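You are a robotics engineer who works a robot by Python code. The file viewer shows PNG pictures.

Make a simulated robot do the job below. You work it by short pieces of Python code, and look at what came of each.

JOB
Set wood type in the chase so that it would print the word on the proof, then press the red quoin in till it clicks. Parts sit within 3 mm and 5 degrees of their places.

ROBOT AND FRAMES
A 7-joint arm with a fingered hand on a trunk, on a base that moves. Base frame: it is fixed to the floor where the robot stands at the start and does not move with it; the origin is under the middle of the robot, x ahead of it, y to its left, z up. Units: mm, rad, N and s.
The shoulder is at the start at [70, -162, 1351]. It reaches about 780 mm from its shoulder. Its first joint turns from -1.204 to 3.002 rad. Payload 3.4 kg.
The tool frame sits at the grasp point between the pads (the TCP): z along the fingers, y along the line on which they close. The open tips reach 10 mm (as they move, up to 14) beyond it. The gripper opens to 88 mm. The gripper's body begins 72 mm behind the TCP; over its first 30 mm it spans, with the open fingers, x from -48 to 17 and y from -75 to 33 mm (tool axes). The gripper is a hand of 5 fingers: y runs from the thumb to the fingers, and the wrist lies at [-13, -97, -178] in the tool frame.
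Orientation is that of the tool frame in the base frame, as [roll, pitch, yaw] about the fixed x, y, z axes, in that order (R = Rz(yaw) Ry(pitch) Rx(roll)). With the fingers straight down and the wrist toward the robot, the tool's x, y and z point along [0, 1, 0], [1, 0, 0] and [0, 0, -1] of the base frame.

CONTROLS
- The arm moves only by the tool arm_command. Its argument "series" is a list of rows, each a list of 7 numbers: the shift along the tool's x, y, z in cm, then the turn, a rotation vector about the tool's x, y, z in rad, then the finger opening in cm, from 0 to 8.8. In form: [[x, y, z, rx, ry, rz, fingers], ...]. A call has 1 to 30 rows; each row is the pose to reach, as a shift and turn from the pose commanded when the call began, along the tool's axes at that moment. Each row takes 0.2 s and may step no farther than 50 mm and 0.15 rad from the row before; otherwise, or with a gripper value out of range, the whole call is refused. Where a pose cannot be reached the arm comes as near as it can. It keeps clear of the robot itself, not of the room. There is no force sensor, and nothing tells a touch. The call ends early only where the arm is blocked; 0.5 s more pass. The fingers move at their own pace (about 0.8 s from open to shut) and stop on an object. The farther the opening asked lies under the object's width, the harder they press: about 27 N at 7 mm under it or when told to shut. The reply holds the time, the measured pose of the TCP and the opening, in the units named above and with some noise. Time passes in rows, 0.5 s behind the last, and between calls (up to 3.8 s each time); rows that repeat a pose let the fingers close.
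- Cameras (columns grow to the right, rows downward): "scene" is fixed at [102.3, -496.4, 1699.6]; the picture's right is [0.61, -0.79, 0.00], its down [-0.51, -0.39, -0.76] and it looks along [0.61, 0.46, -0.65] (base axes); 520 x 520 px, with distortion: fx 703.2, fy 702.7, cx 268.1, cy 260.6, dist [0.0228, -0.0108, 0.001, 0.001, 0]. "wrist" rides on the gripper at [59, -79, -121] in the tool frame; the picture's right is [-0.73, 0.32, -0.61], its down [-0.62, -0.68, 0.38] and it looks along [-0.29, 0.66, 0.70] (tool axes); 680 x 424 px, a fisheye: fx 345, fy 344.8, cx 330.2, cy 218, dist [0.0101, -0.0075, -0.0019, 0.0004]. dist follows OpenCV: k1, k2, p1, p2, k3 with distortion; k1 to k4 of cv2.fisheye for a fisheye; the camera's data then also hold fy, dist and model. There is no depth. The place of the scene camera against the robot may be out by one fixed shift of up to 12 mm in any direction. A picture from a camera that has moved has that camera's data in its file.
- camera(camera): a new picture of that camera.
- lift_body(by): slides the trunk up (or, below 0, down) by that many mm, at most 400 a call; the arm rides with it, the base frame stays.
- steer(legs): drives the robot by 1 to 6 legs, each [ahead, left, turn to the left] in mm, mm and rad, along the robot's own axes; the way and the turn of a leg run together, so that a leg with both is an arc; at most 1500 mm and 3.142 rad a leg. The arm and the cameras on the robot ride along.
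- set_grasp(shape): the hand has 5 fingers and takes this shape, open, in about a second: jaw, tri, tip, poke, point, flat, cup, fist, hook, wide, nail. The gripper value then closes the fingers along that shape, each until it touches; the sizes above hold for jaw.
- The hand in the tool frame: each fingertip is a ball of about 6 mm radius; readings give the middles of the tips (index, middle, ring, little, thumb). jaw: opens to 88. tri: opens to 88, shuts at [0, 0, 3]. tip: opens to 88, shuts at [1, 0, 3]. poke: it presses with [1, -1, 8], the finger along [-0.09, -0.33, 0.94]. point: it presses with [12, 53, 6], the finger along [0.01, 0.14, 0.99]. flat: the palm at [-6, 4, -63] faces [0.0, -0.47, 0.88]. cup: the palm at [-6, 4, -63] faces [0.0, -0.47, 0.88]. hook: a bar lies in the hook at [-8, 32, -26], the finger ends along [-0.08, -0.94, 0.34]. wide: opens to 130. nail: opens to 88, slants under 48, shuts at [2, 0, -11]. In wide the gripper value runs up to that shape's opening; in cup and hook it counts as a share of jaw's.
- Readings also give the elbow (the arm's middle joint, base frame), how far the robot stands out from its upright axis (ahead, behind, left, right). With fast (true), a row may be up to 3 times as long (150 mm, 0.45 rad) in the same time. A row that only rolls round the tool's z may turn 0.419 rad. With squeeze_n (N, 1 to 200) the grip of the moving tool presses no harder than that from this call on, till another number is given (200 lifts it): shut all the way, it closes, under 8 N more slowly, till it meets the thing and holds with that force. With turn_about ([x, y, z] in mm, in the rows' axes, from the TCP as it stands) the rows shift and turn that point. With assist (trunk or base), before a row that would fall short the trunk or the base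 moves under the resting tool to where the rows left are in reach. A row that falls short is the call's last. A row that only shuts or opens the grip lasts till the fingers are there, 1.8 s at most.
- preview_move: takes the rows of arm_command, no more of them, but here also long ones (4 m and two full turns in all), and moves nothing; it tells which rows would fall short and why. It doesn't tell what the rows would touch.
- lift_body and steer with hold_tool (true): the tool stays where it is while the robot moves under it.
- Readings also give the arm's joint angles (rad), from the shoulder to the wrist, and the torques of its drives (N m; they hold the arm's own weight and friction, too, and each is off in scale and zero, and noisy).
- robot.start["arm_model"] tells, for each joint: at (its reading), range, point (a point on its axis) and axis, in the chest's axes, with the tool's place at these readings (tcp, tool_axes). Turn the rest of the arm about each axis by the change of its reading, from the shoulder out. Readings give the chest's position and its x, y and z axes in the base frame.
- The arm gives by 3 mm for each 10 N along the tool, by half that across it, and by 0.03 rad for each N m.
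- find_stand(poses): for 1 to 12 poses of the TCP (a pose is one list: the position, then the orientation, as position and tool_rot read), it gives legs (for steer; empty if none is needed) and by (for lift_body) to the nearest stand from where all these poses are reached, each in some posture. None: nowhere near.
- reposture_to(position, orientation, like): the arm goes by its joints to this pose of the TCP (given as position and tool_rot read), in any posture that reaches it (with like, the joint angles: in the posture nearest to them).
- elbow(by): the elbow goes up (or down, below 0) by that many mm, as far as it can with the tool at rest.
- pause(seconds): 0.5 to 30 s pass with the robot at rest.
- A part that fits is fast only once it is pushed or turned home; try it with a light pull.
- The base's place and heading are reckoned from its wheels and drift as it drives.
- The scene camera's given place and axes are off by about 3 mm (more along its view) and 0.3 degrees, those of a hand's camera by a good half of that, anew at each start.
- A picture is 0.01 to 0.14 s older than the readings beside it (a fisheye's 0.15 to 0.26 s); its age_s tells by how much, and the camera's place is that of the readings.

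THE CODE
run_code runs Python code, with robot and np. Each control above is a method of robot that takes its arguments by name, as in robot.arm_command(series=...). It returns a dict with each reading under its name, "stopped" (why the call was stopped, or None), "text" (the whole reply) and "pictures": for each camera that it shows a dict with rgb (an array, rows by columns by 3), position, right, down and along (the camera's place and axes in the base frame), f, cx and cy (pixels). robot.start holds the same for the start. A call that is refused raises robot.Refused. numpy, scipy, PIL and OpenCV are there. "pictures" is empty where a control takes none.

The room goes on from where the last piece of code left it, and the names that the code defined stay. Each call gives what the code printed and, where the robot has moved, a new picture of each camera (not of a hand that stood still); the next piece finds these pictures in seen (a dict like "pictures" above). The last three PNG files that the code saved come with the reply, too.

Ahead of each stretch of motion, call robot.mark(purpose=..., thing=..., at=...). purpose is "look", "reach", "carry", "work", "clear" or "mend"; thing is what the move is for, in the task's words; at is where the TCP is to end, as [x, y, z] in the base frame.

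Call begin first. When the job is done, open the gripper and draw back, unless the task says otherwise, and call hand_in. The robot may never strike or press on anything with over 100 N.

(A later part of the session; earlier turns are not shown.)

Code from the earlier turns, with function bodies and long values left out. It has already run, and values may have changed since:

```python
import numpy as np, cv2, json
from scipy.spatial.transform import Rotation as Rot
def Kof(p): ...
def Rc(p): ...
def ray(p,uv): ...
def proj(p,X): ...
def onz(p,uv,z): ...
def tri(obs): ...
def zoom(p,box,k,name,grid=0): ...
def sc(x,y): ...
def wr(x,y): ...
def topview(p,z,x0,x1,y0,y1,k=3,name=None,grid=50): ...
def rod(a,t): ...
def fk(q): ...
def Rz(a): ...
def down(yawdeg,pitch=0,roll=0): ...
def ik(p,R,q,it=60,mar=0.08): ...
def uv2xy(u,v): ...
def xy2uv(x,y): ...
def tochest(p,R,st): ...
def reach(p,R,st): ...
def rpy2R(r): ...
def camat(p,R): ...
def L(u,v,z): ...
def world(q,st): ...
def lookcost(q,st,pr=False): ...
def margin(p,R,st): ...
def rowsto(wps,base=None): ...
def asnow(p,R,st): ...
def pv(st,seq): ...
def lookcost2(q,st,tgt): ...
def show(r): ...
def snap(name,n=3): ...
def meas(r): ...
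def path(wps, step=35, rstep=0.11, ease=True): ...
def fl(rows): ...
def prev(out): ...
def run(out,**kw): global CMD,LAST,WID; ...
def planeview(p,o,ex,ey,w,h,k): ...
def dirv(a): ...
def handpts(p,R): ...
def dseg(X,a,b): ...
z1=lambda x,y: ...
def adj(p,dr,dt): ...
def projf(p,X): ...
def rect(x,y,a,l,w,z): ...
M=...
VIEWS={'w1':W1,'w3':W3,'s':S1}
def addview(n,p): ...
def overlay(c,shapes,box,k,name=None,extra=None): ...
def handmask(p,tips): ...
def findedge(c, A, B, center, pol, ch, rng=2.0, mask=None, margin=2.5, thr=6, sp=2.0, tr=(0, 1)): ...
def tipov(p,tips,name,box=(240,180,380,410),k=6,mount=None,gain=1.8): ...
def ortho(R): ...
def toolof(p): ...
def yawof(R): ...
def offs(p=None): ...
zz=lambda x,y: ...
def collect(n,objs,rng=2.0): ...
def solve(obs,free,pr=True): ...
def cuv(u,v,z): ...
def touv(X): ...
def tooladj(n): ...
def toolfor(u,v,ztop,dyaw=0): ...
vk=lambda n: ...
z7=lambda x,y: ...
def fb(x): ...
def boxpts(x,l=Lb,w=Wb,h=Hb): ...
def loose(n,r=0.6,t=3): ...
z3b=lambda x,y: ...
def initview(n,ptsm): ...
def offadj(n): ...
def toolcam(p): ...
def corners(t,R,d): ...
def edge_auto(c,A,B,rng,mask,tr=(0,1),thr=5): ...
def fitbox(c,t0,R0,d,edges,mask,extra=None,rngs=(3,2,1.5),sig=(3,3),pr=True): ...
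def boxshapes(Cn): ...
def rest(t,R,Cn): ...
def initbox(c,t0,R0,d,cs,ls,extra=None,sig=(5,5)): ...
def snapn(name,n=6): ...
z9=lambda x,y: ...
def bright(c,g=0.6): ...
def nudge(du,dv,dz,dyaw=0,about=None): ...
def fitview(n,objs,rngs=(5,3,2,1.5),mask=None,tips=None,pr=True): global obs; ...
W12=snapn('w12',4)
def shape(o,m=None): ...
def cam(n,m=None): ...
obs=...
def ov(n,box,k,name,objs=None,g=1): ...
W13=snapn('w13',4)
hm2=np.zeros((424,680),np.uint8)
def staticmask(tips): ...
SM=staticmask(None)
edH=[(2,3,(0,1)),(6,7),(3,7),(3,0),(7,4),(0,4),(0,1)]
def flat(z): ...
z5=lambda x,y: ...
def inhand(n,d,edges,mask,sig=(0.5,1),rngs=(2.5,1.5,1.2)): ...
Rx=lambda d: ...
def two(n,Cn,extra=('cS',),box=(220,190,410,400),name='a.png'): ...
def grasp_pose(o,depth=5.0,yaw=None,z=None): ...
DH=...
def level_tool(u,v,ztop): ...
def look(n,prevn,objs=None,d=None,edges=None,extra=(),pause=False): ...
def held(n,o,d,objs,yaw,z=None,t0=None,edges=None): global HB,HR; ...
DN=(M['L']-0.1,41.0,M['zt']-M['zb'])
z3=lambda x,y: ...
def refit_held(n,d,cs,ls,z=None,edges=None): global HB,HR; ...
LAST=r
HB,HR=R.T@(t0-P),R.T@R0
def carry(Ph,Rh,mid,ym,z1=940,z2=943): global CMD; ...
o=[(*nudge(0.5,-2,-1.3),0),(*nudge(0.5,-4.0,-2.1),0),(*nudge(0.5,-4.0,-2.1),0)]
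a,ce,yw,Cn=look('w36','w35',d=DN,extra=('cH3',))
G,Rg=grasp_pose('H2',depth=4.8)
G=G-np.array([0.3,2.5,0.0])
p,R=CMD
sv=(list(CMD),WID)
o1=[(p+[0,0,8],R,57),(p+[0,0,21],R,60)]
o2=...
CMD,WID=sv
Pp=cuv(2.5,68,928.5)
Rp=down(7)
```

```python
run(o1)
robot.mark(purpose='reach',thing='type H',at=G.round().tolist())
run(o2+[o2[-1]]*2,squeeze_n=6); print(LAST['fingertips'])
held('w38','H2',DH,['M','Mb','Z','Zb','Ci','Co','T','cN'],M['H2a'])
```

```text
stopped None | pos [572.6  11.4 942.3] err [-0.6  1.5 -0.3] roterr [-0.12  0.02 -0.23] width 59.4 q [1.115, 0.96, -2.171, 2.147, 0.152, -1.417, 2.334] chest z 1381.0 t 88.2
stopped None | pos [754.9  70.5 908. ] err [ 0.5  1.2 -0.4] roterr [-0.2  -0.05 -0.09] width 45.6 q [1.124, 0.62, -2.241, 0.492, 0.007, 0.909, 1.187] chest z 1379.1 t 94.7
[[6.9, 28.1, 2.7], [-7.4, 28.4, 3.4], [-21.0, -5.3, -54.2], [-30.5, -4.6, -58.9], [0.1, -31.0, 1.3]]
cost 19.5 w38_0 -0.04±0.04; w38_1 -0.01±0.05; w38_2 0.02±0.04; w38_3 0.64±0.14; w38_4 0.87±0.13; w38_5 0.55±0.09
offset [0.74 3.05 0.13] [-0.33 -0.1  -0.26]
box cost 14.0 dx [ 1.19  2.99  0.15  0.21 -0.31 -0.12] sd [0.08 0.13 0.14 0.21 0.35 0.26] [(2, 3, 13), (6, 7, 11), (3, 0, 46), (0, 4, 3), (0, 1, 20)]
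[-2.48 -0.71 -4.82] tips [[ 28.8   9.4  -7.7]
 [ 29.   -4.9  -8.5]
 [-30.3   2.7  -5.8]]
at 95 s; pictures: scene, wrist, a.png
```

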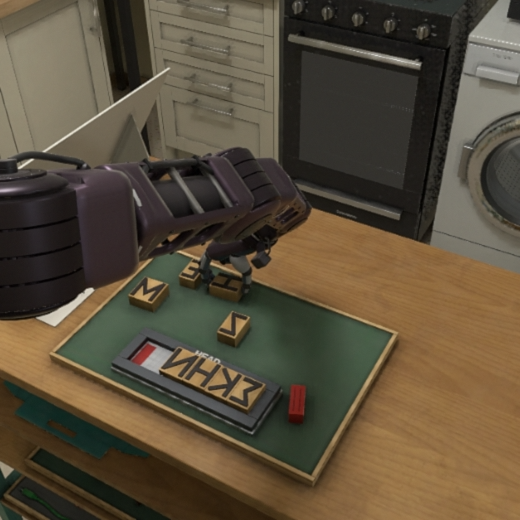

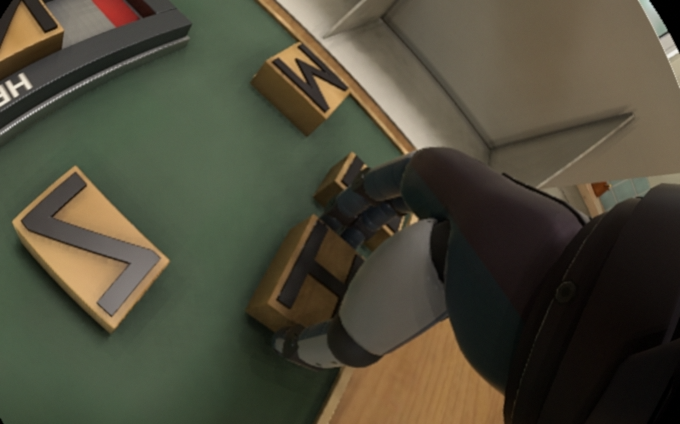

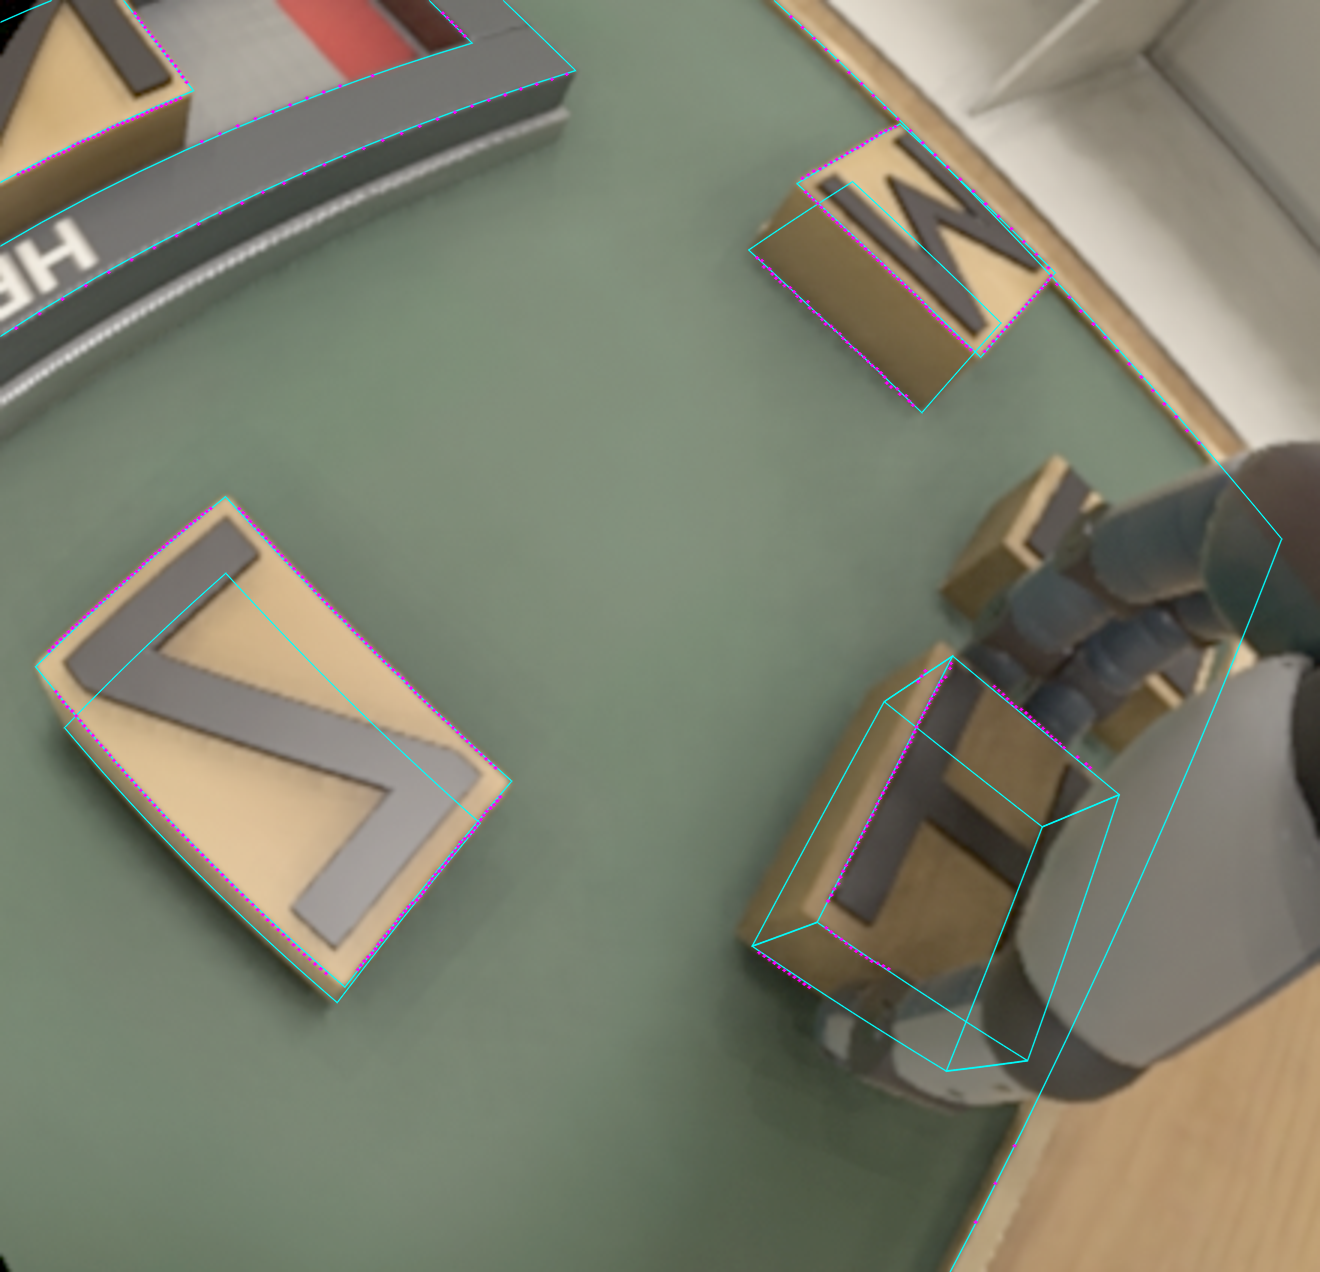

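```python
refit_held('w38',DH,[(0,z3(940,644)),(3,z3(803,912)),(7,z3(738,938)),(4,z3(872,692))],[(0,1,z3(1075,755))])
OFFP=np.array([-0.8,1.1,0.4])
vH2=M['cNv']+DN[1]/2+DH[1]/2+3.5
Ph,Rh=level_tool(0,vH2,M['zc']+2.5+DH[2]); print(Ph.round(1),yawof(Rh))
out=carry(Ph,Rh,np.array([0,10,952]),55); print(len(out),prev(out+[(Ph+[0,-4,-7],Rh,0)]),[x[0].round().tolist()+[round(corners(x[0]+x[1]@HB,x[1]@HR,DH)[:,2].min())] for x in out])
```

```text
init [-2.57 -0.41 -0.11 -0.07  0.18  0.51] [-0.2  0.3  0.   0.   0.4 -0.4 -0.1 -0.2 -0.4  0.1  0.2  0.1 -0.1]
box cost 13.2 dx [-0.31 -0.25  0.1  -0.18  0.62  0.09] sd [0.07 0.11 0.14 0.2  0.27 0.21] [(2, 3, 16), (6, 7, 14), (3, 0, 50), (7, 4, 20), (0, 4, 13), (0, 1, 20)]
[ 0.47 -0.65 -4.82] tips [[ 28.8   6.   -7.8]
 [ 28.9  -8.3  -8.4]
 [-30.4  -0.   -5.9]]
[568.3  54.6 928.9] 6.01824932607561
20 every row is in reach [[754.0, 69.0, 910.0, 894], [754.0, 69.0, 915.0, 899], [754.0, 69.0, 922.0, 906], [751.0, 69.0, 939.0, 922], [745.0, 69.0, 943.0, 927], [733.0, 70.0, 946.0, 930], [719.0, 70.0, 949.0, 932], [702.0, 71.0, 950.0, 934], [685.0, 71.0, 951.0, 935], [669.0, 72.0, 952.0, 936], [655.0, 72.0, 952.0, 936], [641.0, 70.0, 952.0, 935], [626.0, 67.0, 951.0, 934], [612.0, 63.0, 950.0, 933], [599.0, 60.0, 948.0, 932], [586.0, 57.0, 946.0, 929], [575.0, 55.0, 943.0, 926], [568.0, 55.0, 931.0, 915], [568.0, 55.0, 929.0, 913], [568.0, 55.0, 929.0, 913]]
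at 95 s; pictures: scene, wrist, a.png
```

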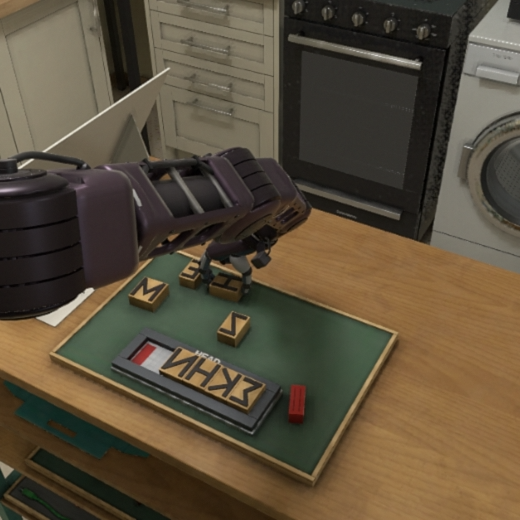

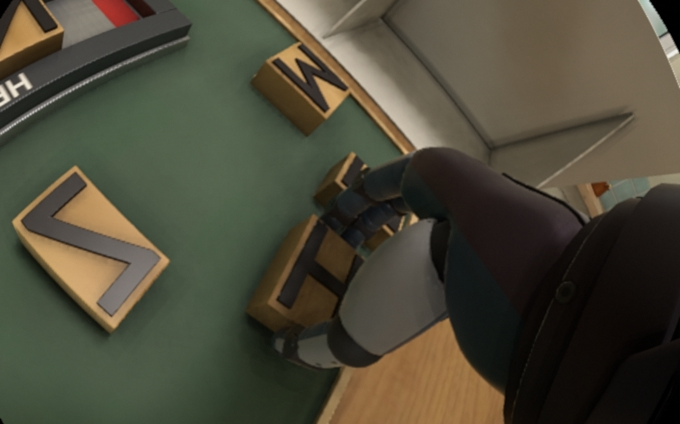

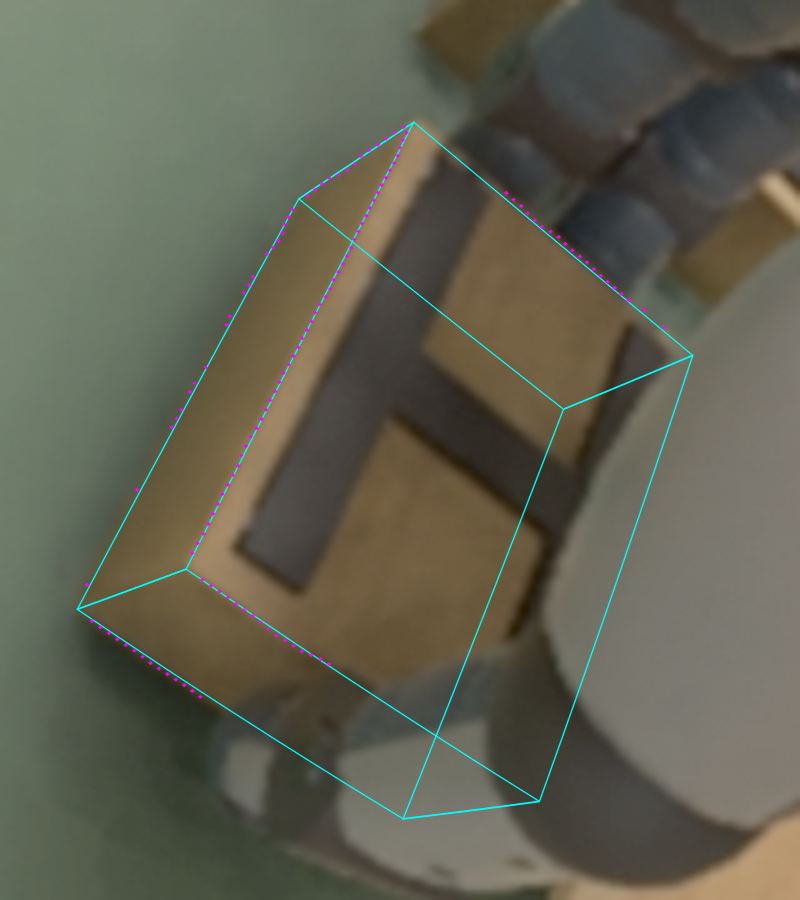

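```python
robot.mark(purpose='carry',thing='type H',at=(Ph-[0,3,7]).round().tolist())
run(out); print(LAST['fingertips'],LAST['joint torques'],offs())
PO=['M','Mb','Ci:023','Co:23','Cf:03','T','cS:12','cK:2']
a,ce,yw,Cn=look('w39','w33',d=DH,edges=edH,extra=('cN',))
overlay(bright(cam('w39')),boxshapes(Cn)+[shape(o) for o in('Ci','Co','Cf','T','M','cN','cK','cS','cH3')],(0,0,520,424),3,'b.png',np.vstack([o[4] for o in obs]));
```

```text
stopped None | pos [567.7  55.  929.8] err [-0.6  0.4  0.9] roterr [0.11 0.05 0.01] width 45.6 q [1.267, 0.714, -2.356, 2.049, 0.295, -1.405, 2.529] chest z 1379.6 t 99.6
[[8.2, 28.8, 3.5], [-7.4, 28.4, 3.4], [-20.7, -4.4, -55.2], [-30.6, -3.8, -58.8], [0.1, -31.0, 1.3]] [10.44, 0.82, 3.55, 1.4, -0.27, -0.66, 0.04] (array([-0.91974384,  1.48586231,  0.58605688]), array([-0.03636411,  0.0787026 , -0.113043  ]))
offset [-1.83  0.9   0.68] [-0.04  0.16  0.47]
box cost 9.1 dx [ 0.5  -0.21 -0.22  0.    0.43  0.68] sd [0.1  0.16 0.28 0.24 0.27 0.14] [(2, 3, 17), (6, 7, 7), (3, 7, 11), (3, 0, 47), (7, 4, 40), (0, 4, 10), (0, 1, 28)]
bottom corners (u,v,z) [[24.3, 87.0, 914.3], [24.1, 48.7, 913.7], [-26.6, 49.0, 913.4], [-26.4, 87.3, 914.0]]
bottom centre [ -1.14  68.   913.84] yaw -0.31
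without slip [ -0.94  67.35 913.62]
at 100 s; pictures: scene, wrist, a.png, b.png
```

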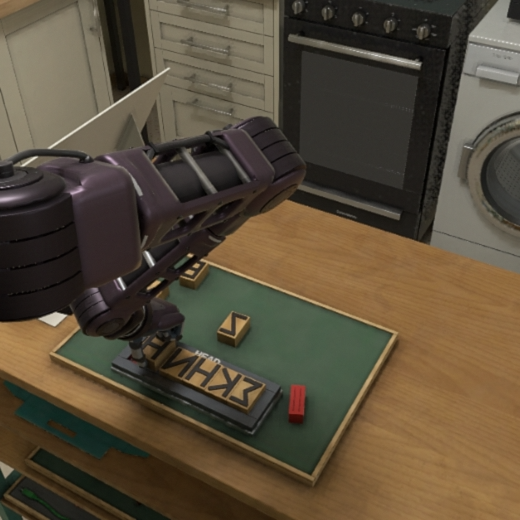

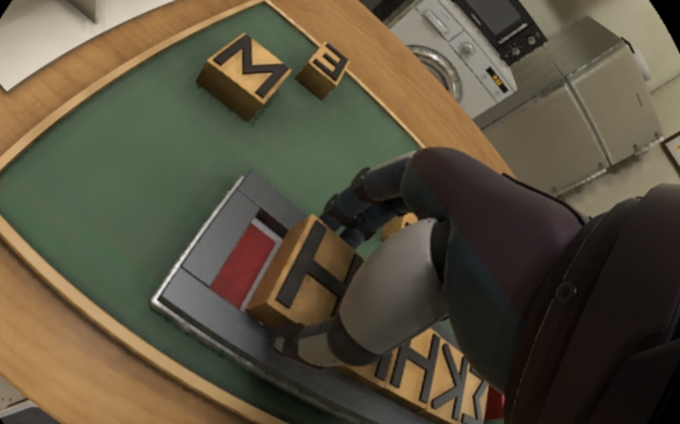

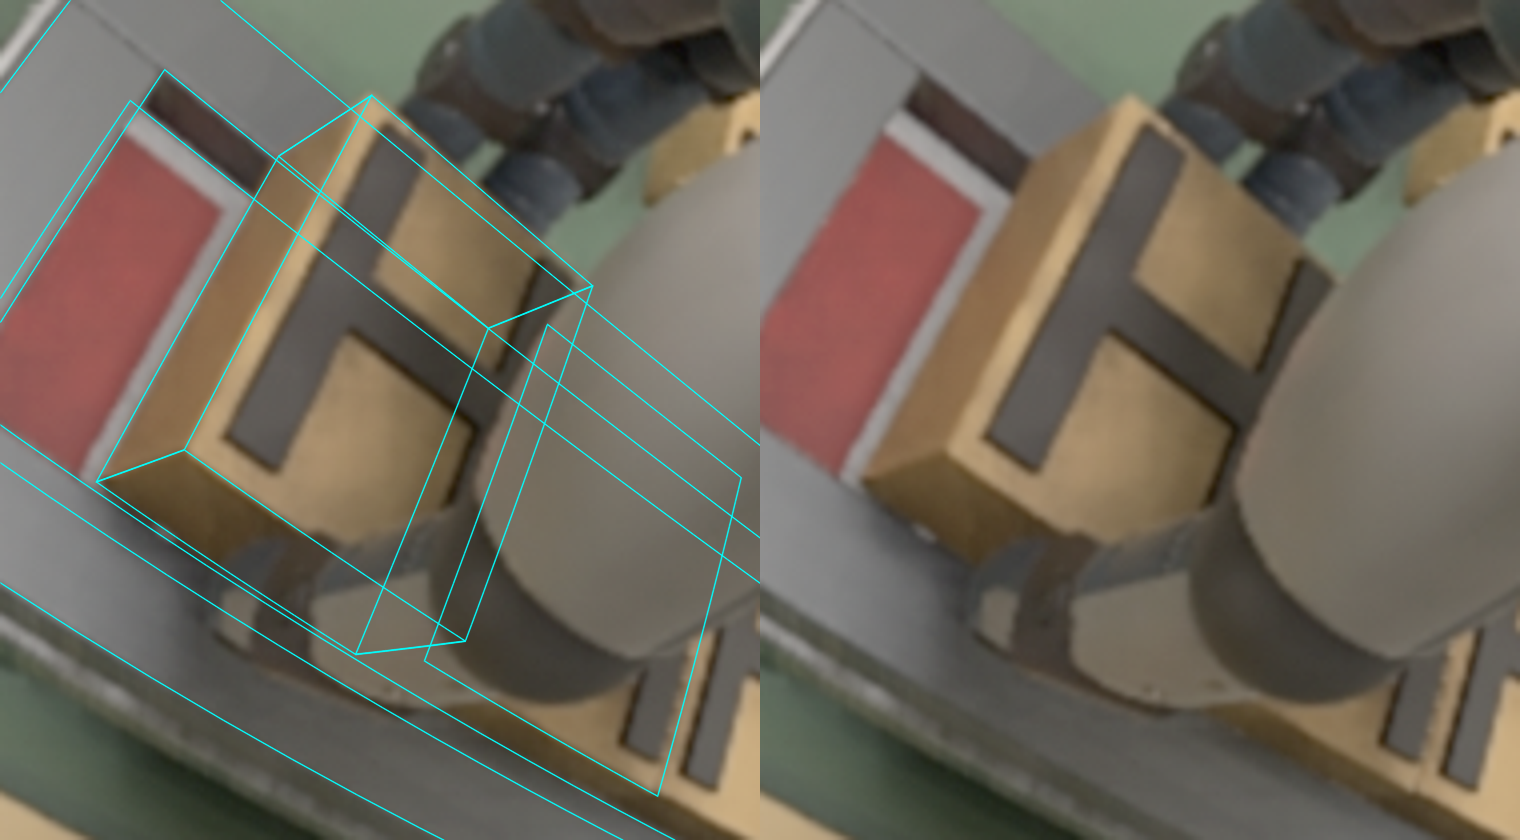

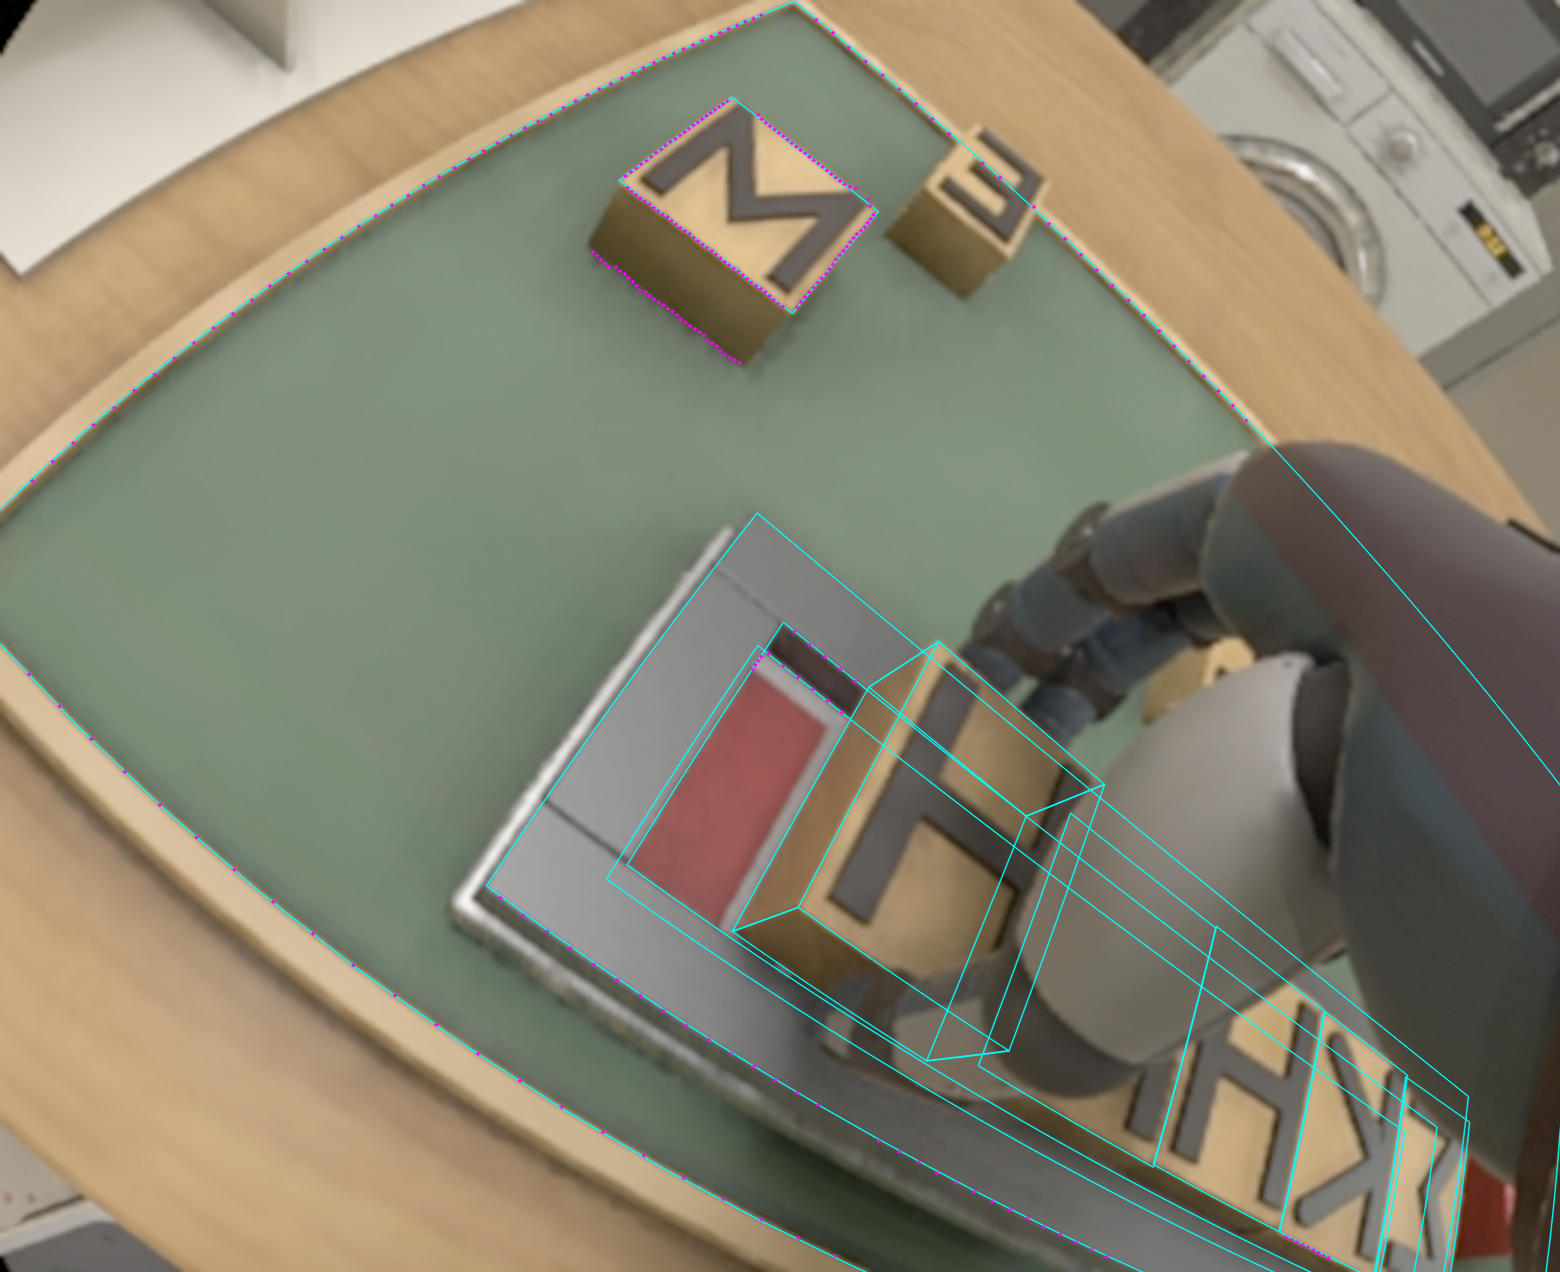

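```python
o=[(*nudge(0.45,-0.5,-2.0,0.25),0),(*nudge(0.45,-1.0,-4.2,0.25),0),(*nudge(0.45,-1.0,-4.5,0.25),0)]; print(prev(o))
run(o); print(LAST['joint torques'],offs())
a,ce,yw,Cn=look('w40','w39',d=DH,extra=('cN',))
if ce[2]<910.1 and np.ptp(Cn[4:,2])<1.8:
    dv=-(ce[1]-(M['cNv']+DN[1]/2+DH[1]/2))-1.2
    o=[(*nudge(0,dv*0.5,-1.6),0),(*nudge(0,dv,-2.8),0),(*nudge(0,dv,-2.8),0)]; print(dv,prev(o))
    run(o); print(LAST['joint torques'],offs())
    a,ce,yw,Cn=look('w41','w40',d=DH,extra=('cN',))
```

```text
every row is in reach
stopped None | pos [567.   54.6 925.7] err [-1.9  0.9  1.3] roterr [-0.02  0.15  0.22] width 45.8 q [1.216, 0.742, -2.299, 2.037, 0.271, -1.405, 2.48] chest z 1379.2 t 100.4
[9.43, 2.42, 2.52, 1.75, -0.04, -0.2, -0.05] (array([-1.96854749,  1.90646875,  0.6104729 ]), array([ 0.04731962,  0.35027129, -0.0243311 ]))
offset [-1.99  1.49  1.14] [-0.03  0.34  0.16]
box cost 8.5 dx [ 0.56  0.7  -0.18  0.7  -0.39  0.63] sd [0.13 0.24 0.37 0.31 0.28 0.15] [(2, 3, 19), (3, 7, 11), (3, 0, 49), (7, 4, 41), (0, 4, 10), (0, 1, 27)]
bottom corners (u,v,z) [[25.3, 86.4, 909.5], [25.1, 48.1, 909.4], [-25.6, 48.4, 910.0], [-25.4, 86.7, 910.1]]
bottom centre [-1.7000e-01  6.7380e+01  9.0976e+02] yaw -0.32
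without slip [-6.2000e-01  6.6960e+01  9.0958e+02]
-4.829953202314965 every row is in reach
stopped None | pos [569.2  48.9 921.7] err [-0.2  0.   0.1] roterr [-0.02  0.15  0.22] width 46.8 q [1.21, 0.752, -2.302, 2.032, 0.253, -1.396, 2.482] chest z 1378.7 t 101.1
[9.22, 3.26, 2.22, 1.32, 0.03, -0.88, -0.05] (array([-0.35399638,  2.64105854,  0.94332025]), array([0.10793212, 0.22462613, 0.11713016]))
offset [-1.23  3.6   2.08] [-0.03  0.34  0.17]
box cost 7.9 dx [ 0.4   0.7  -0.28  1.   -0.72  0.17] sd [0.14 0.24 0.37 0.31 0.27 0.15] [(2, 3, 18), (3, 7, 11), (3, 0, 49), (7, 4, 43), (0, 4, 9), (0, 1, 28)]
bottom corners (u,v,z) [[26.0, 83.5, 907.5], [26.1, 45.2, 907.7], [-24.6, 45.0, 908.5], [-24.7, 83.3, 908.3]]
bottom centre [7.200e-01 6.426e+01 9.080e+02] yaw 0.14
without slip [3.8000e-01 6.4130e+01 9.0772e+02]
at 101 s; pictures: scene, wrist, a.png
```

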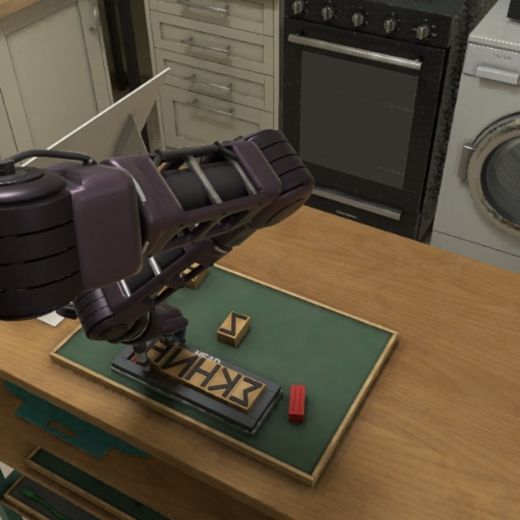

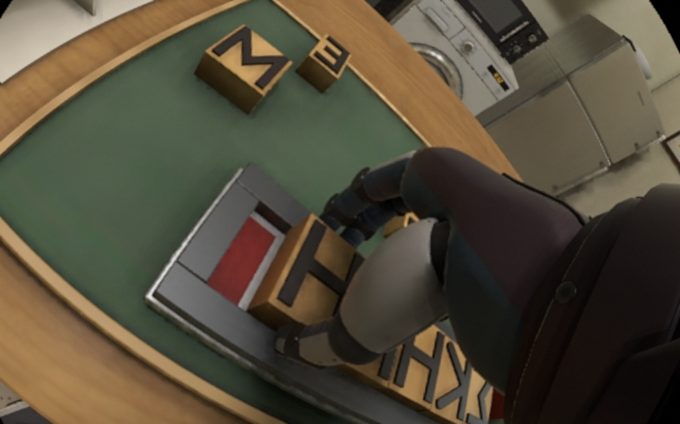

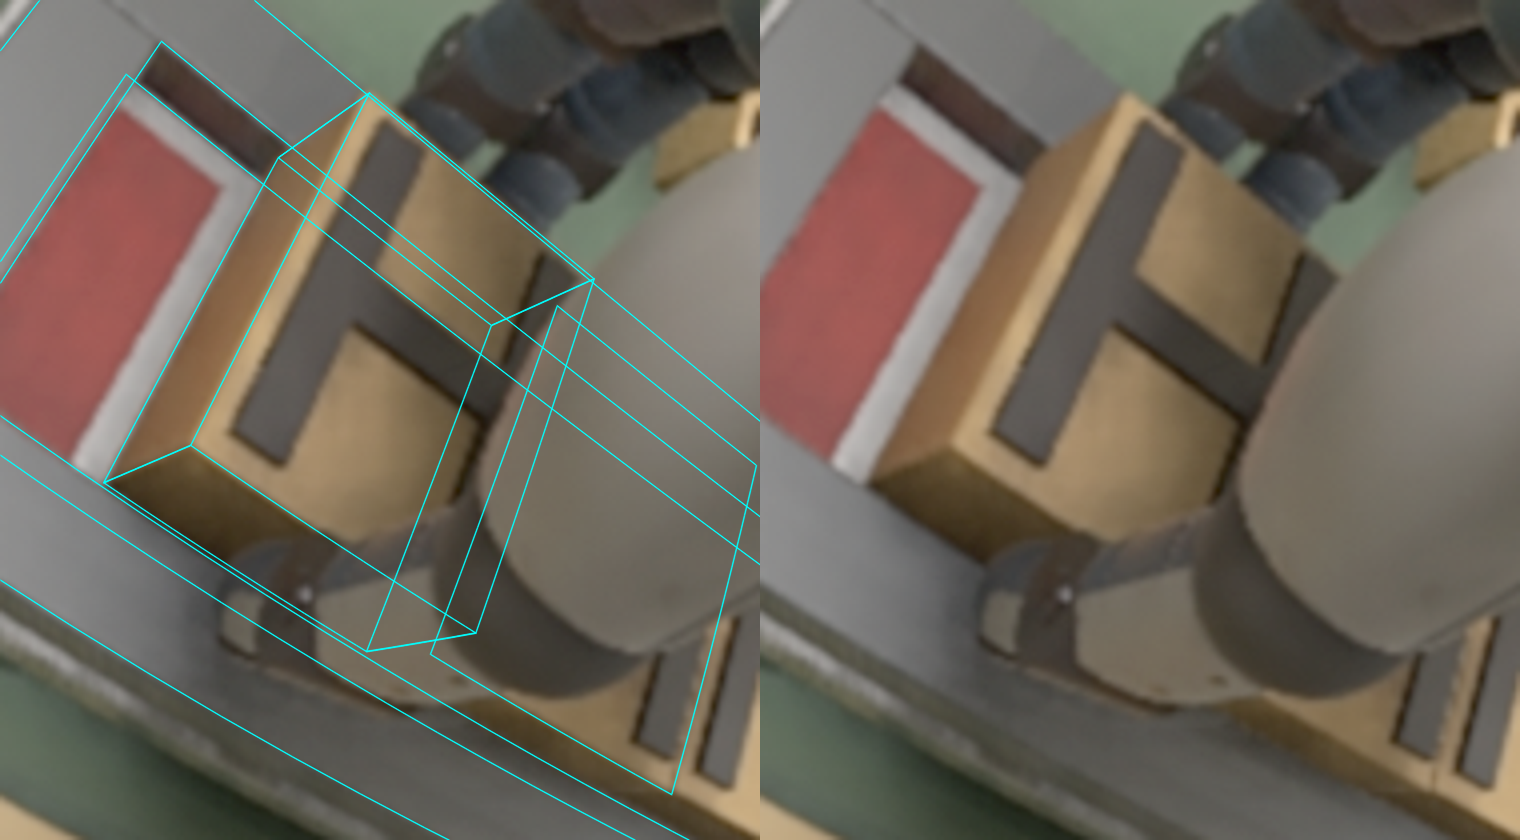

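```python
robot.mark(purpose='clear',thing='type H',at=(CMD[0]+[0,0,25]).round().tolist())
p,R=CMD; run([(p,R,56),(p,R,56)]); look('w42','w41')
t0,R0,U=fitbox(bright(cam('w42')),cuv(0,63.7,M['zs']),Rz(np.radians(M['Ca'])),DH,[(2,3),(3,0),(7,4,(0.25,1)),(0,4),(0,1)],hm2,sig=(1.5,1),rngs=(3,1.5))
print(touv(corners(t0,R0,DH)[:4]).round(1)); two('w42',corners(t0,R0,DH),('cN','cH3'),box=(180,160,370,380),name='c.png')
zoom(bright(W12),(190,110,300,220),9,'a.png'); zoom(bright(W13),(225,75,335,190),9,'b.png')
```

```text
stopped None | pos [569.2  50.  921.1] err [-0.2  1.1 -0.5] roterr [-0.    0.03  0.22] width 57.7 q [1.208, 0.752, -2.304, 2.032, 0.253, -1.396, 2.484] chest z 1378.7 t 102.7
offset [-1.21  1.53  0.56] [-0.04  0.28  0.19]
box cost 5.8 dx [-0.19  0.28 -0.21 -0.1  -0.31  0.31] sd [0.54 0.21 0.88 0.32 0.59 0.24] [(2, 3, 18), (3, 0, 49), (7, 4, 45), (0, 4, 8), (0, 1, 36)]
[[ 25.1  83.3 921.4]
 [ 25.3  45.  921.5]
 [-25.4  44.7 921.2]
 [-25.6  83.  921.1]]
at 103 s; pictures: scene, wrist, c.png, a.png, b.png
```

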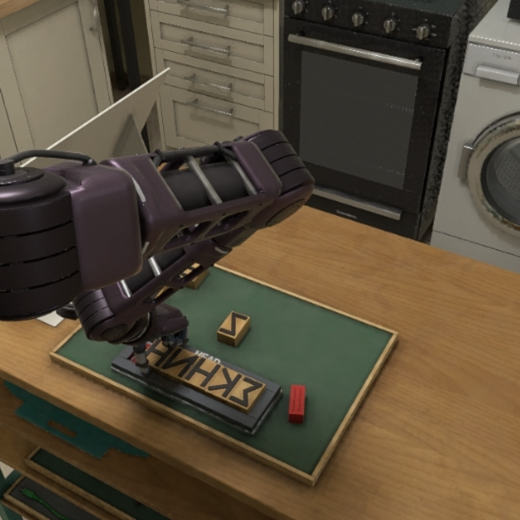

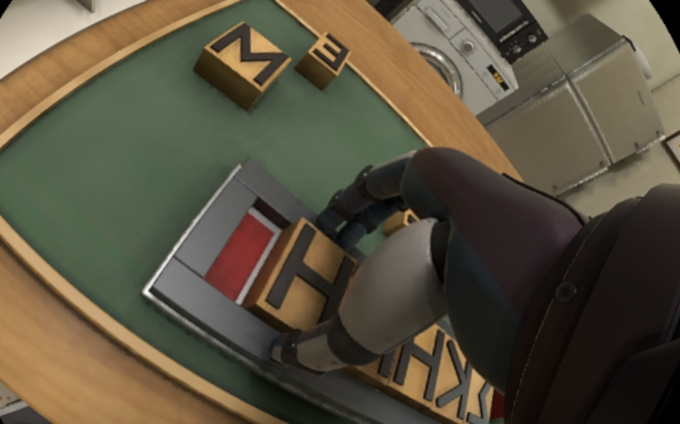

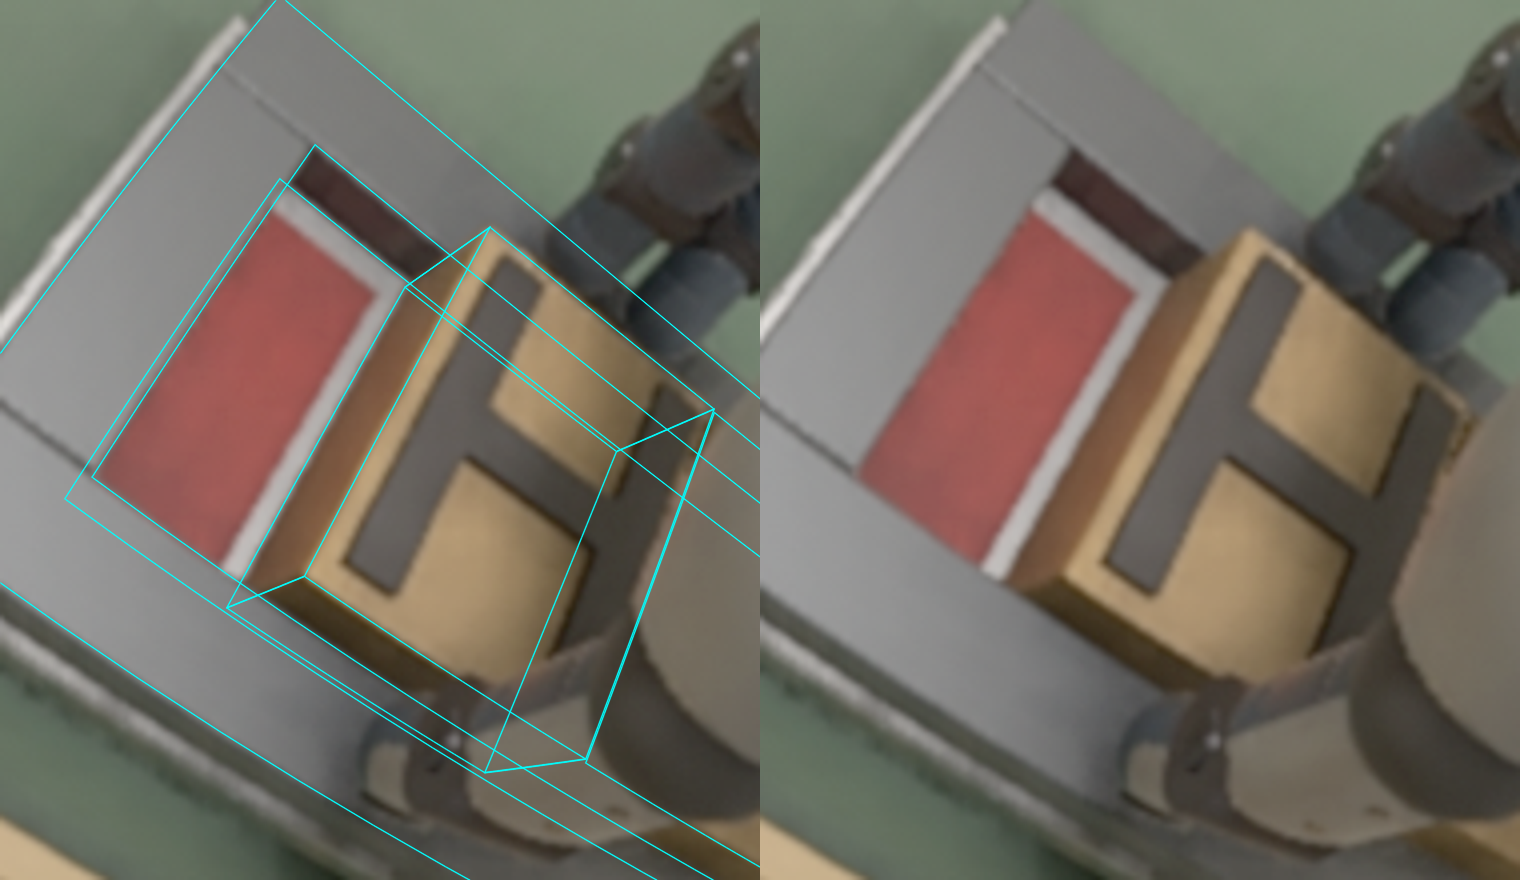

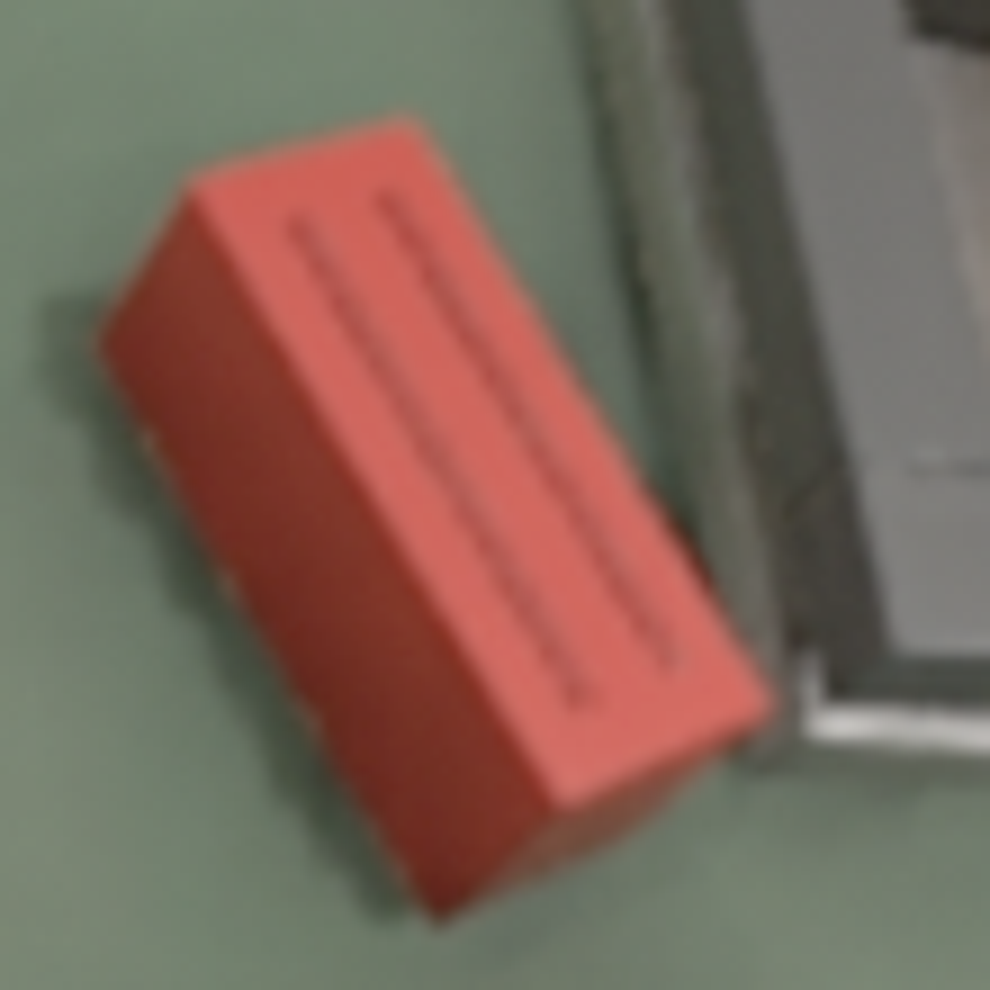

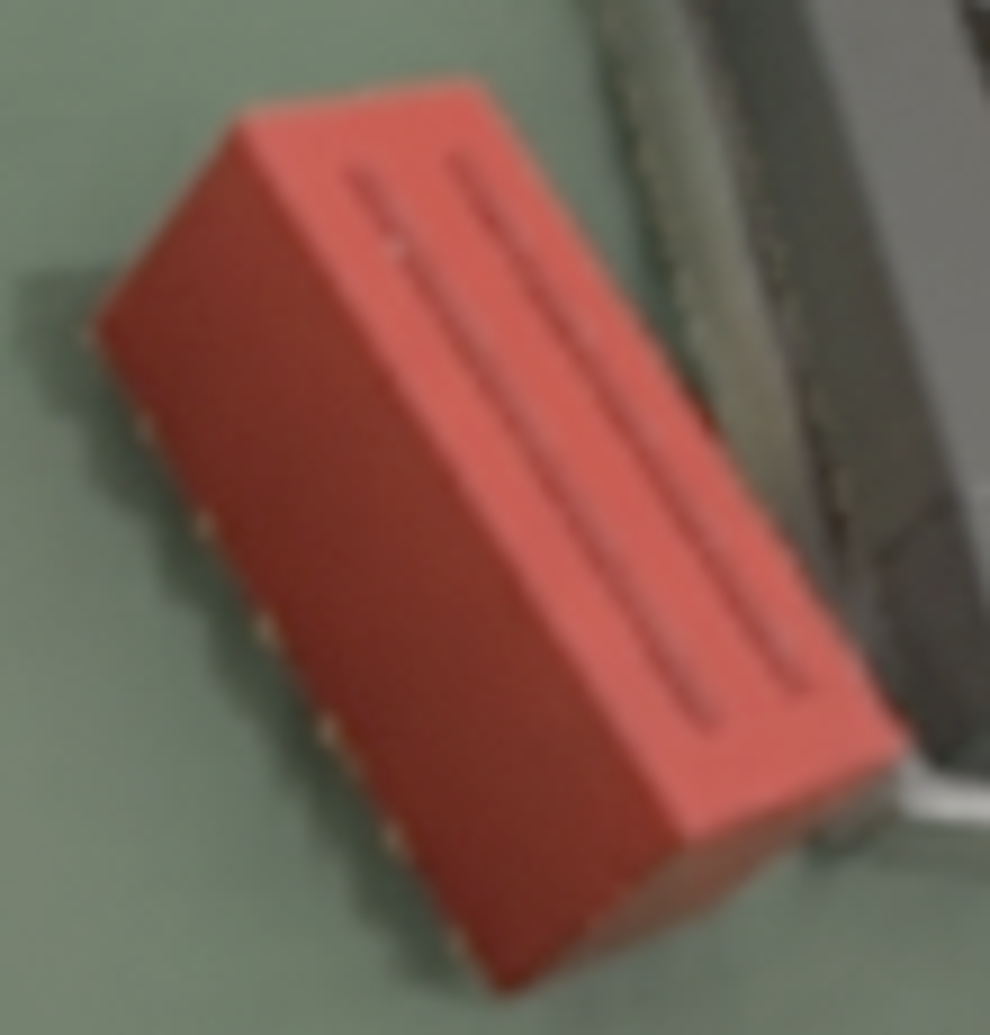

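```python
M.update(cH2u=-0.15,cH2v=64.0,cH2a=0.3,H2w=38.3,Nw=41.0)
Rg=down(M['Qa']); GQ=np.array([M['Qx'],M['Qy'],M['zq']-4.8])-Rg@[-0.3,-1.5,0]
G=GQ-np.array([-1,1,0.3])
p,R=CMD; sv=(list(CMD),WID)
o1=[(p+[0,0,8],R,57),(p+[0,0,21],R,60)]; CMD=[o1[-1][0],R]; WID=60
o2=path([(p*0.9+G*0.1+[0,0,32],down(9),62),(p*0.15+G*0.85+[0,0,42],down(27),63),(G+[0,0,22],Rg,63),(G+[0,0,19],Rg,63)],step=28,rstep=0.135,ease=False)+[(G+[0,0,18],Rg,63)]*2
CMD,WID=sv
print(len(o2),prev(o1+o2),[x[0].round().tolist() for x in o2])
Pp=cuv(1.5,97,928.5); Rp=down(7)
print(prev([o1[-1],o2[3],(G+[0,0,30],Rg,60),(G,Rg,60),(G+[0,0,40],Rg,60),((Pp+G)/2+[0,0,32],down(19),60),(np.r_[Pp[:2],946],down(7),60),(Pp,Rp,60),(Pp-[0,3,7],Rp,60),(Pp+[0,-3,14],Rp,60)]))
```

```text
11 every row is in reach [[575.0, 27.0, 952.0], [582.0, 3.0, 952.0], [588.0, -22.0, 952.0], [595.0, -48.0, 952.0], [601.0, -73.0, 952.0], [608.0, -98.0, 952.0], [614.0, -121.0, 952.0], [620.0, -145.0, 946.0], [624.0, -159.0, 927.0], [624.0, -159.0, 926.0], [624.0, -159.0, 926.0]]
every row is in reach
at 103 s; pictures: scene, wrist
```

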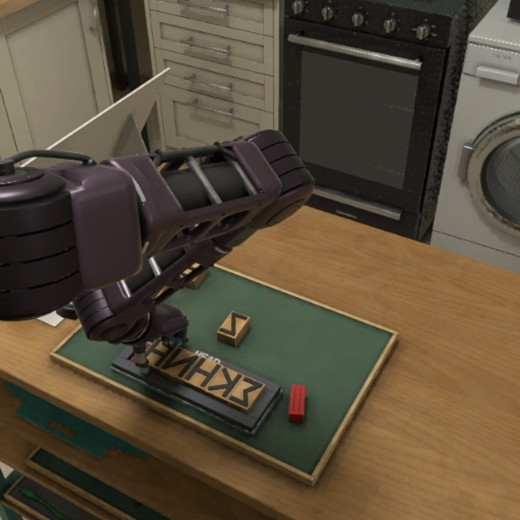

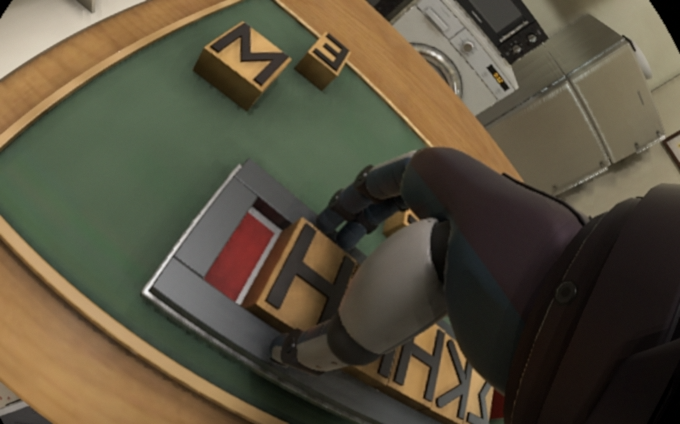

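```python
run(o1)
robot.mark(purpose='reach',thing='red quoin',at=G.round().tolist())
run(o2); print(LAST['fingertips'],offs())
snapn('w43',4)
DQ=(M['Ql'],M['Qw'],M['zq']-M['zb'])
a,b=fitview('w43',['Ci:02','Co','T','cS','cK:02','cH3:02','cN:02','Z','Zb'],mask=SM,rngs=(5,3,2,1.5))
c=bright(cam('w43')); MQ=handmask(VIEWS['w43'],LAST['fingertips'])
t0,R0,U=fitbox(c,np.array([M['Qx'],M['Qy'],M['zq']]),Rz(np.radians(M['Qa'])),DQ,edH+[(1,2)],MQ,flat(M['zq']),rngs=(3,1.5,1.2))
P,R=tooladj('w43'); print('quoin in tool',(R.T@(t0-P)).round(2),'yaw diff',Rot.from_matrix(R0).as_euler('xyz',degrees=True)[2]-yawof(R))
overlay(c,boxshapes(corners(t0,R0,DQ))+[shape(o) for o in('Ci','Co','T','cS','cK','cH3','cN','cH2')],(0,0,440,424),3,'a.png',np.vstack([o[4] for o in obs]+[U]));
```

```text
stopped None | pos [568.5  50.8 942.9] err [-0.9  1.9  0.3] roterr [-0.    0.03  0.22] width 61.1 q [1.316, 0.744, -2.382, 2.107, 0.297, -1.412, 2.525] chest z 1378.4 t 103.6
stopped None | pos [ 624.  -157.9  927.3] err [-0.   1.3  1.3] roterr [ 0.07 -0.   -0.18] width 64.0 q [0.998, 1.506, -2.213, 1.918, -0.515, -0.585, 2.222] chest z 1379.1 t 106.6
[[7.1, 37.1, 2.7], [-6.9, 36.9, 3.0], [-21.1, -5.8, -47.1], [-31.1, -7.2, -51.4], [0.4, -38.3, 3.1]] (array([0.2197696 , 3.2175926 , 1.12060273]), array([-0.1178718 ,  0.08624331, -0.22915275]))
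cost 67.8 w43_0 0.04±0.04; w43_1 -0.08±0.07; w43_2 -0.06±0.04; w43_3 0.53±0.23; w43_4 3.40±0.17; w43_5 -0.61±0.11
offset [-0.88  0.09  0.49] [-0.12  0.13 -0.13]
box cost 6.4 dx [ 0.16  0.28  0.04 -0.29 -0.18 -0.26] sd [0.1  0.06 0.14 0.29 0.23 0.14] [(2, 3, 6), (6, 7, 11), (3, 7, 7), (3, 0, 46), (7, 4, 42), (0, 4, 11), (0, 1, 17), (1, 2, 12)]
quoin in tool [ 0.71 -0.83 13.36] yaw diff -0.12531741832550836
at 107 s; pictures: scene, wrist, a.png
```

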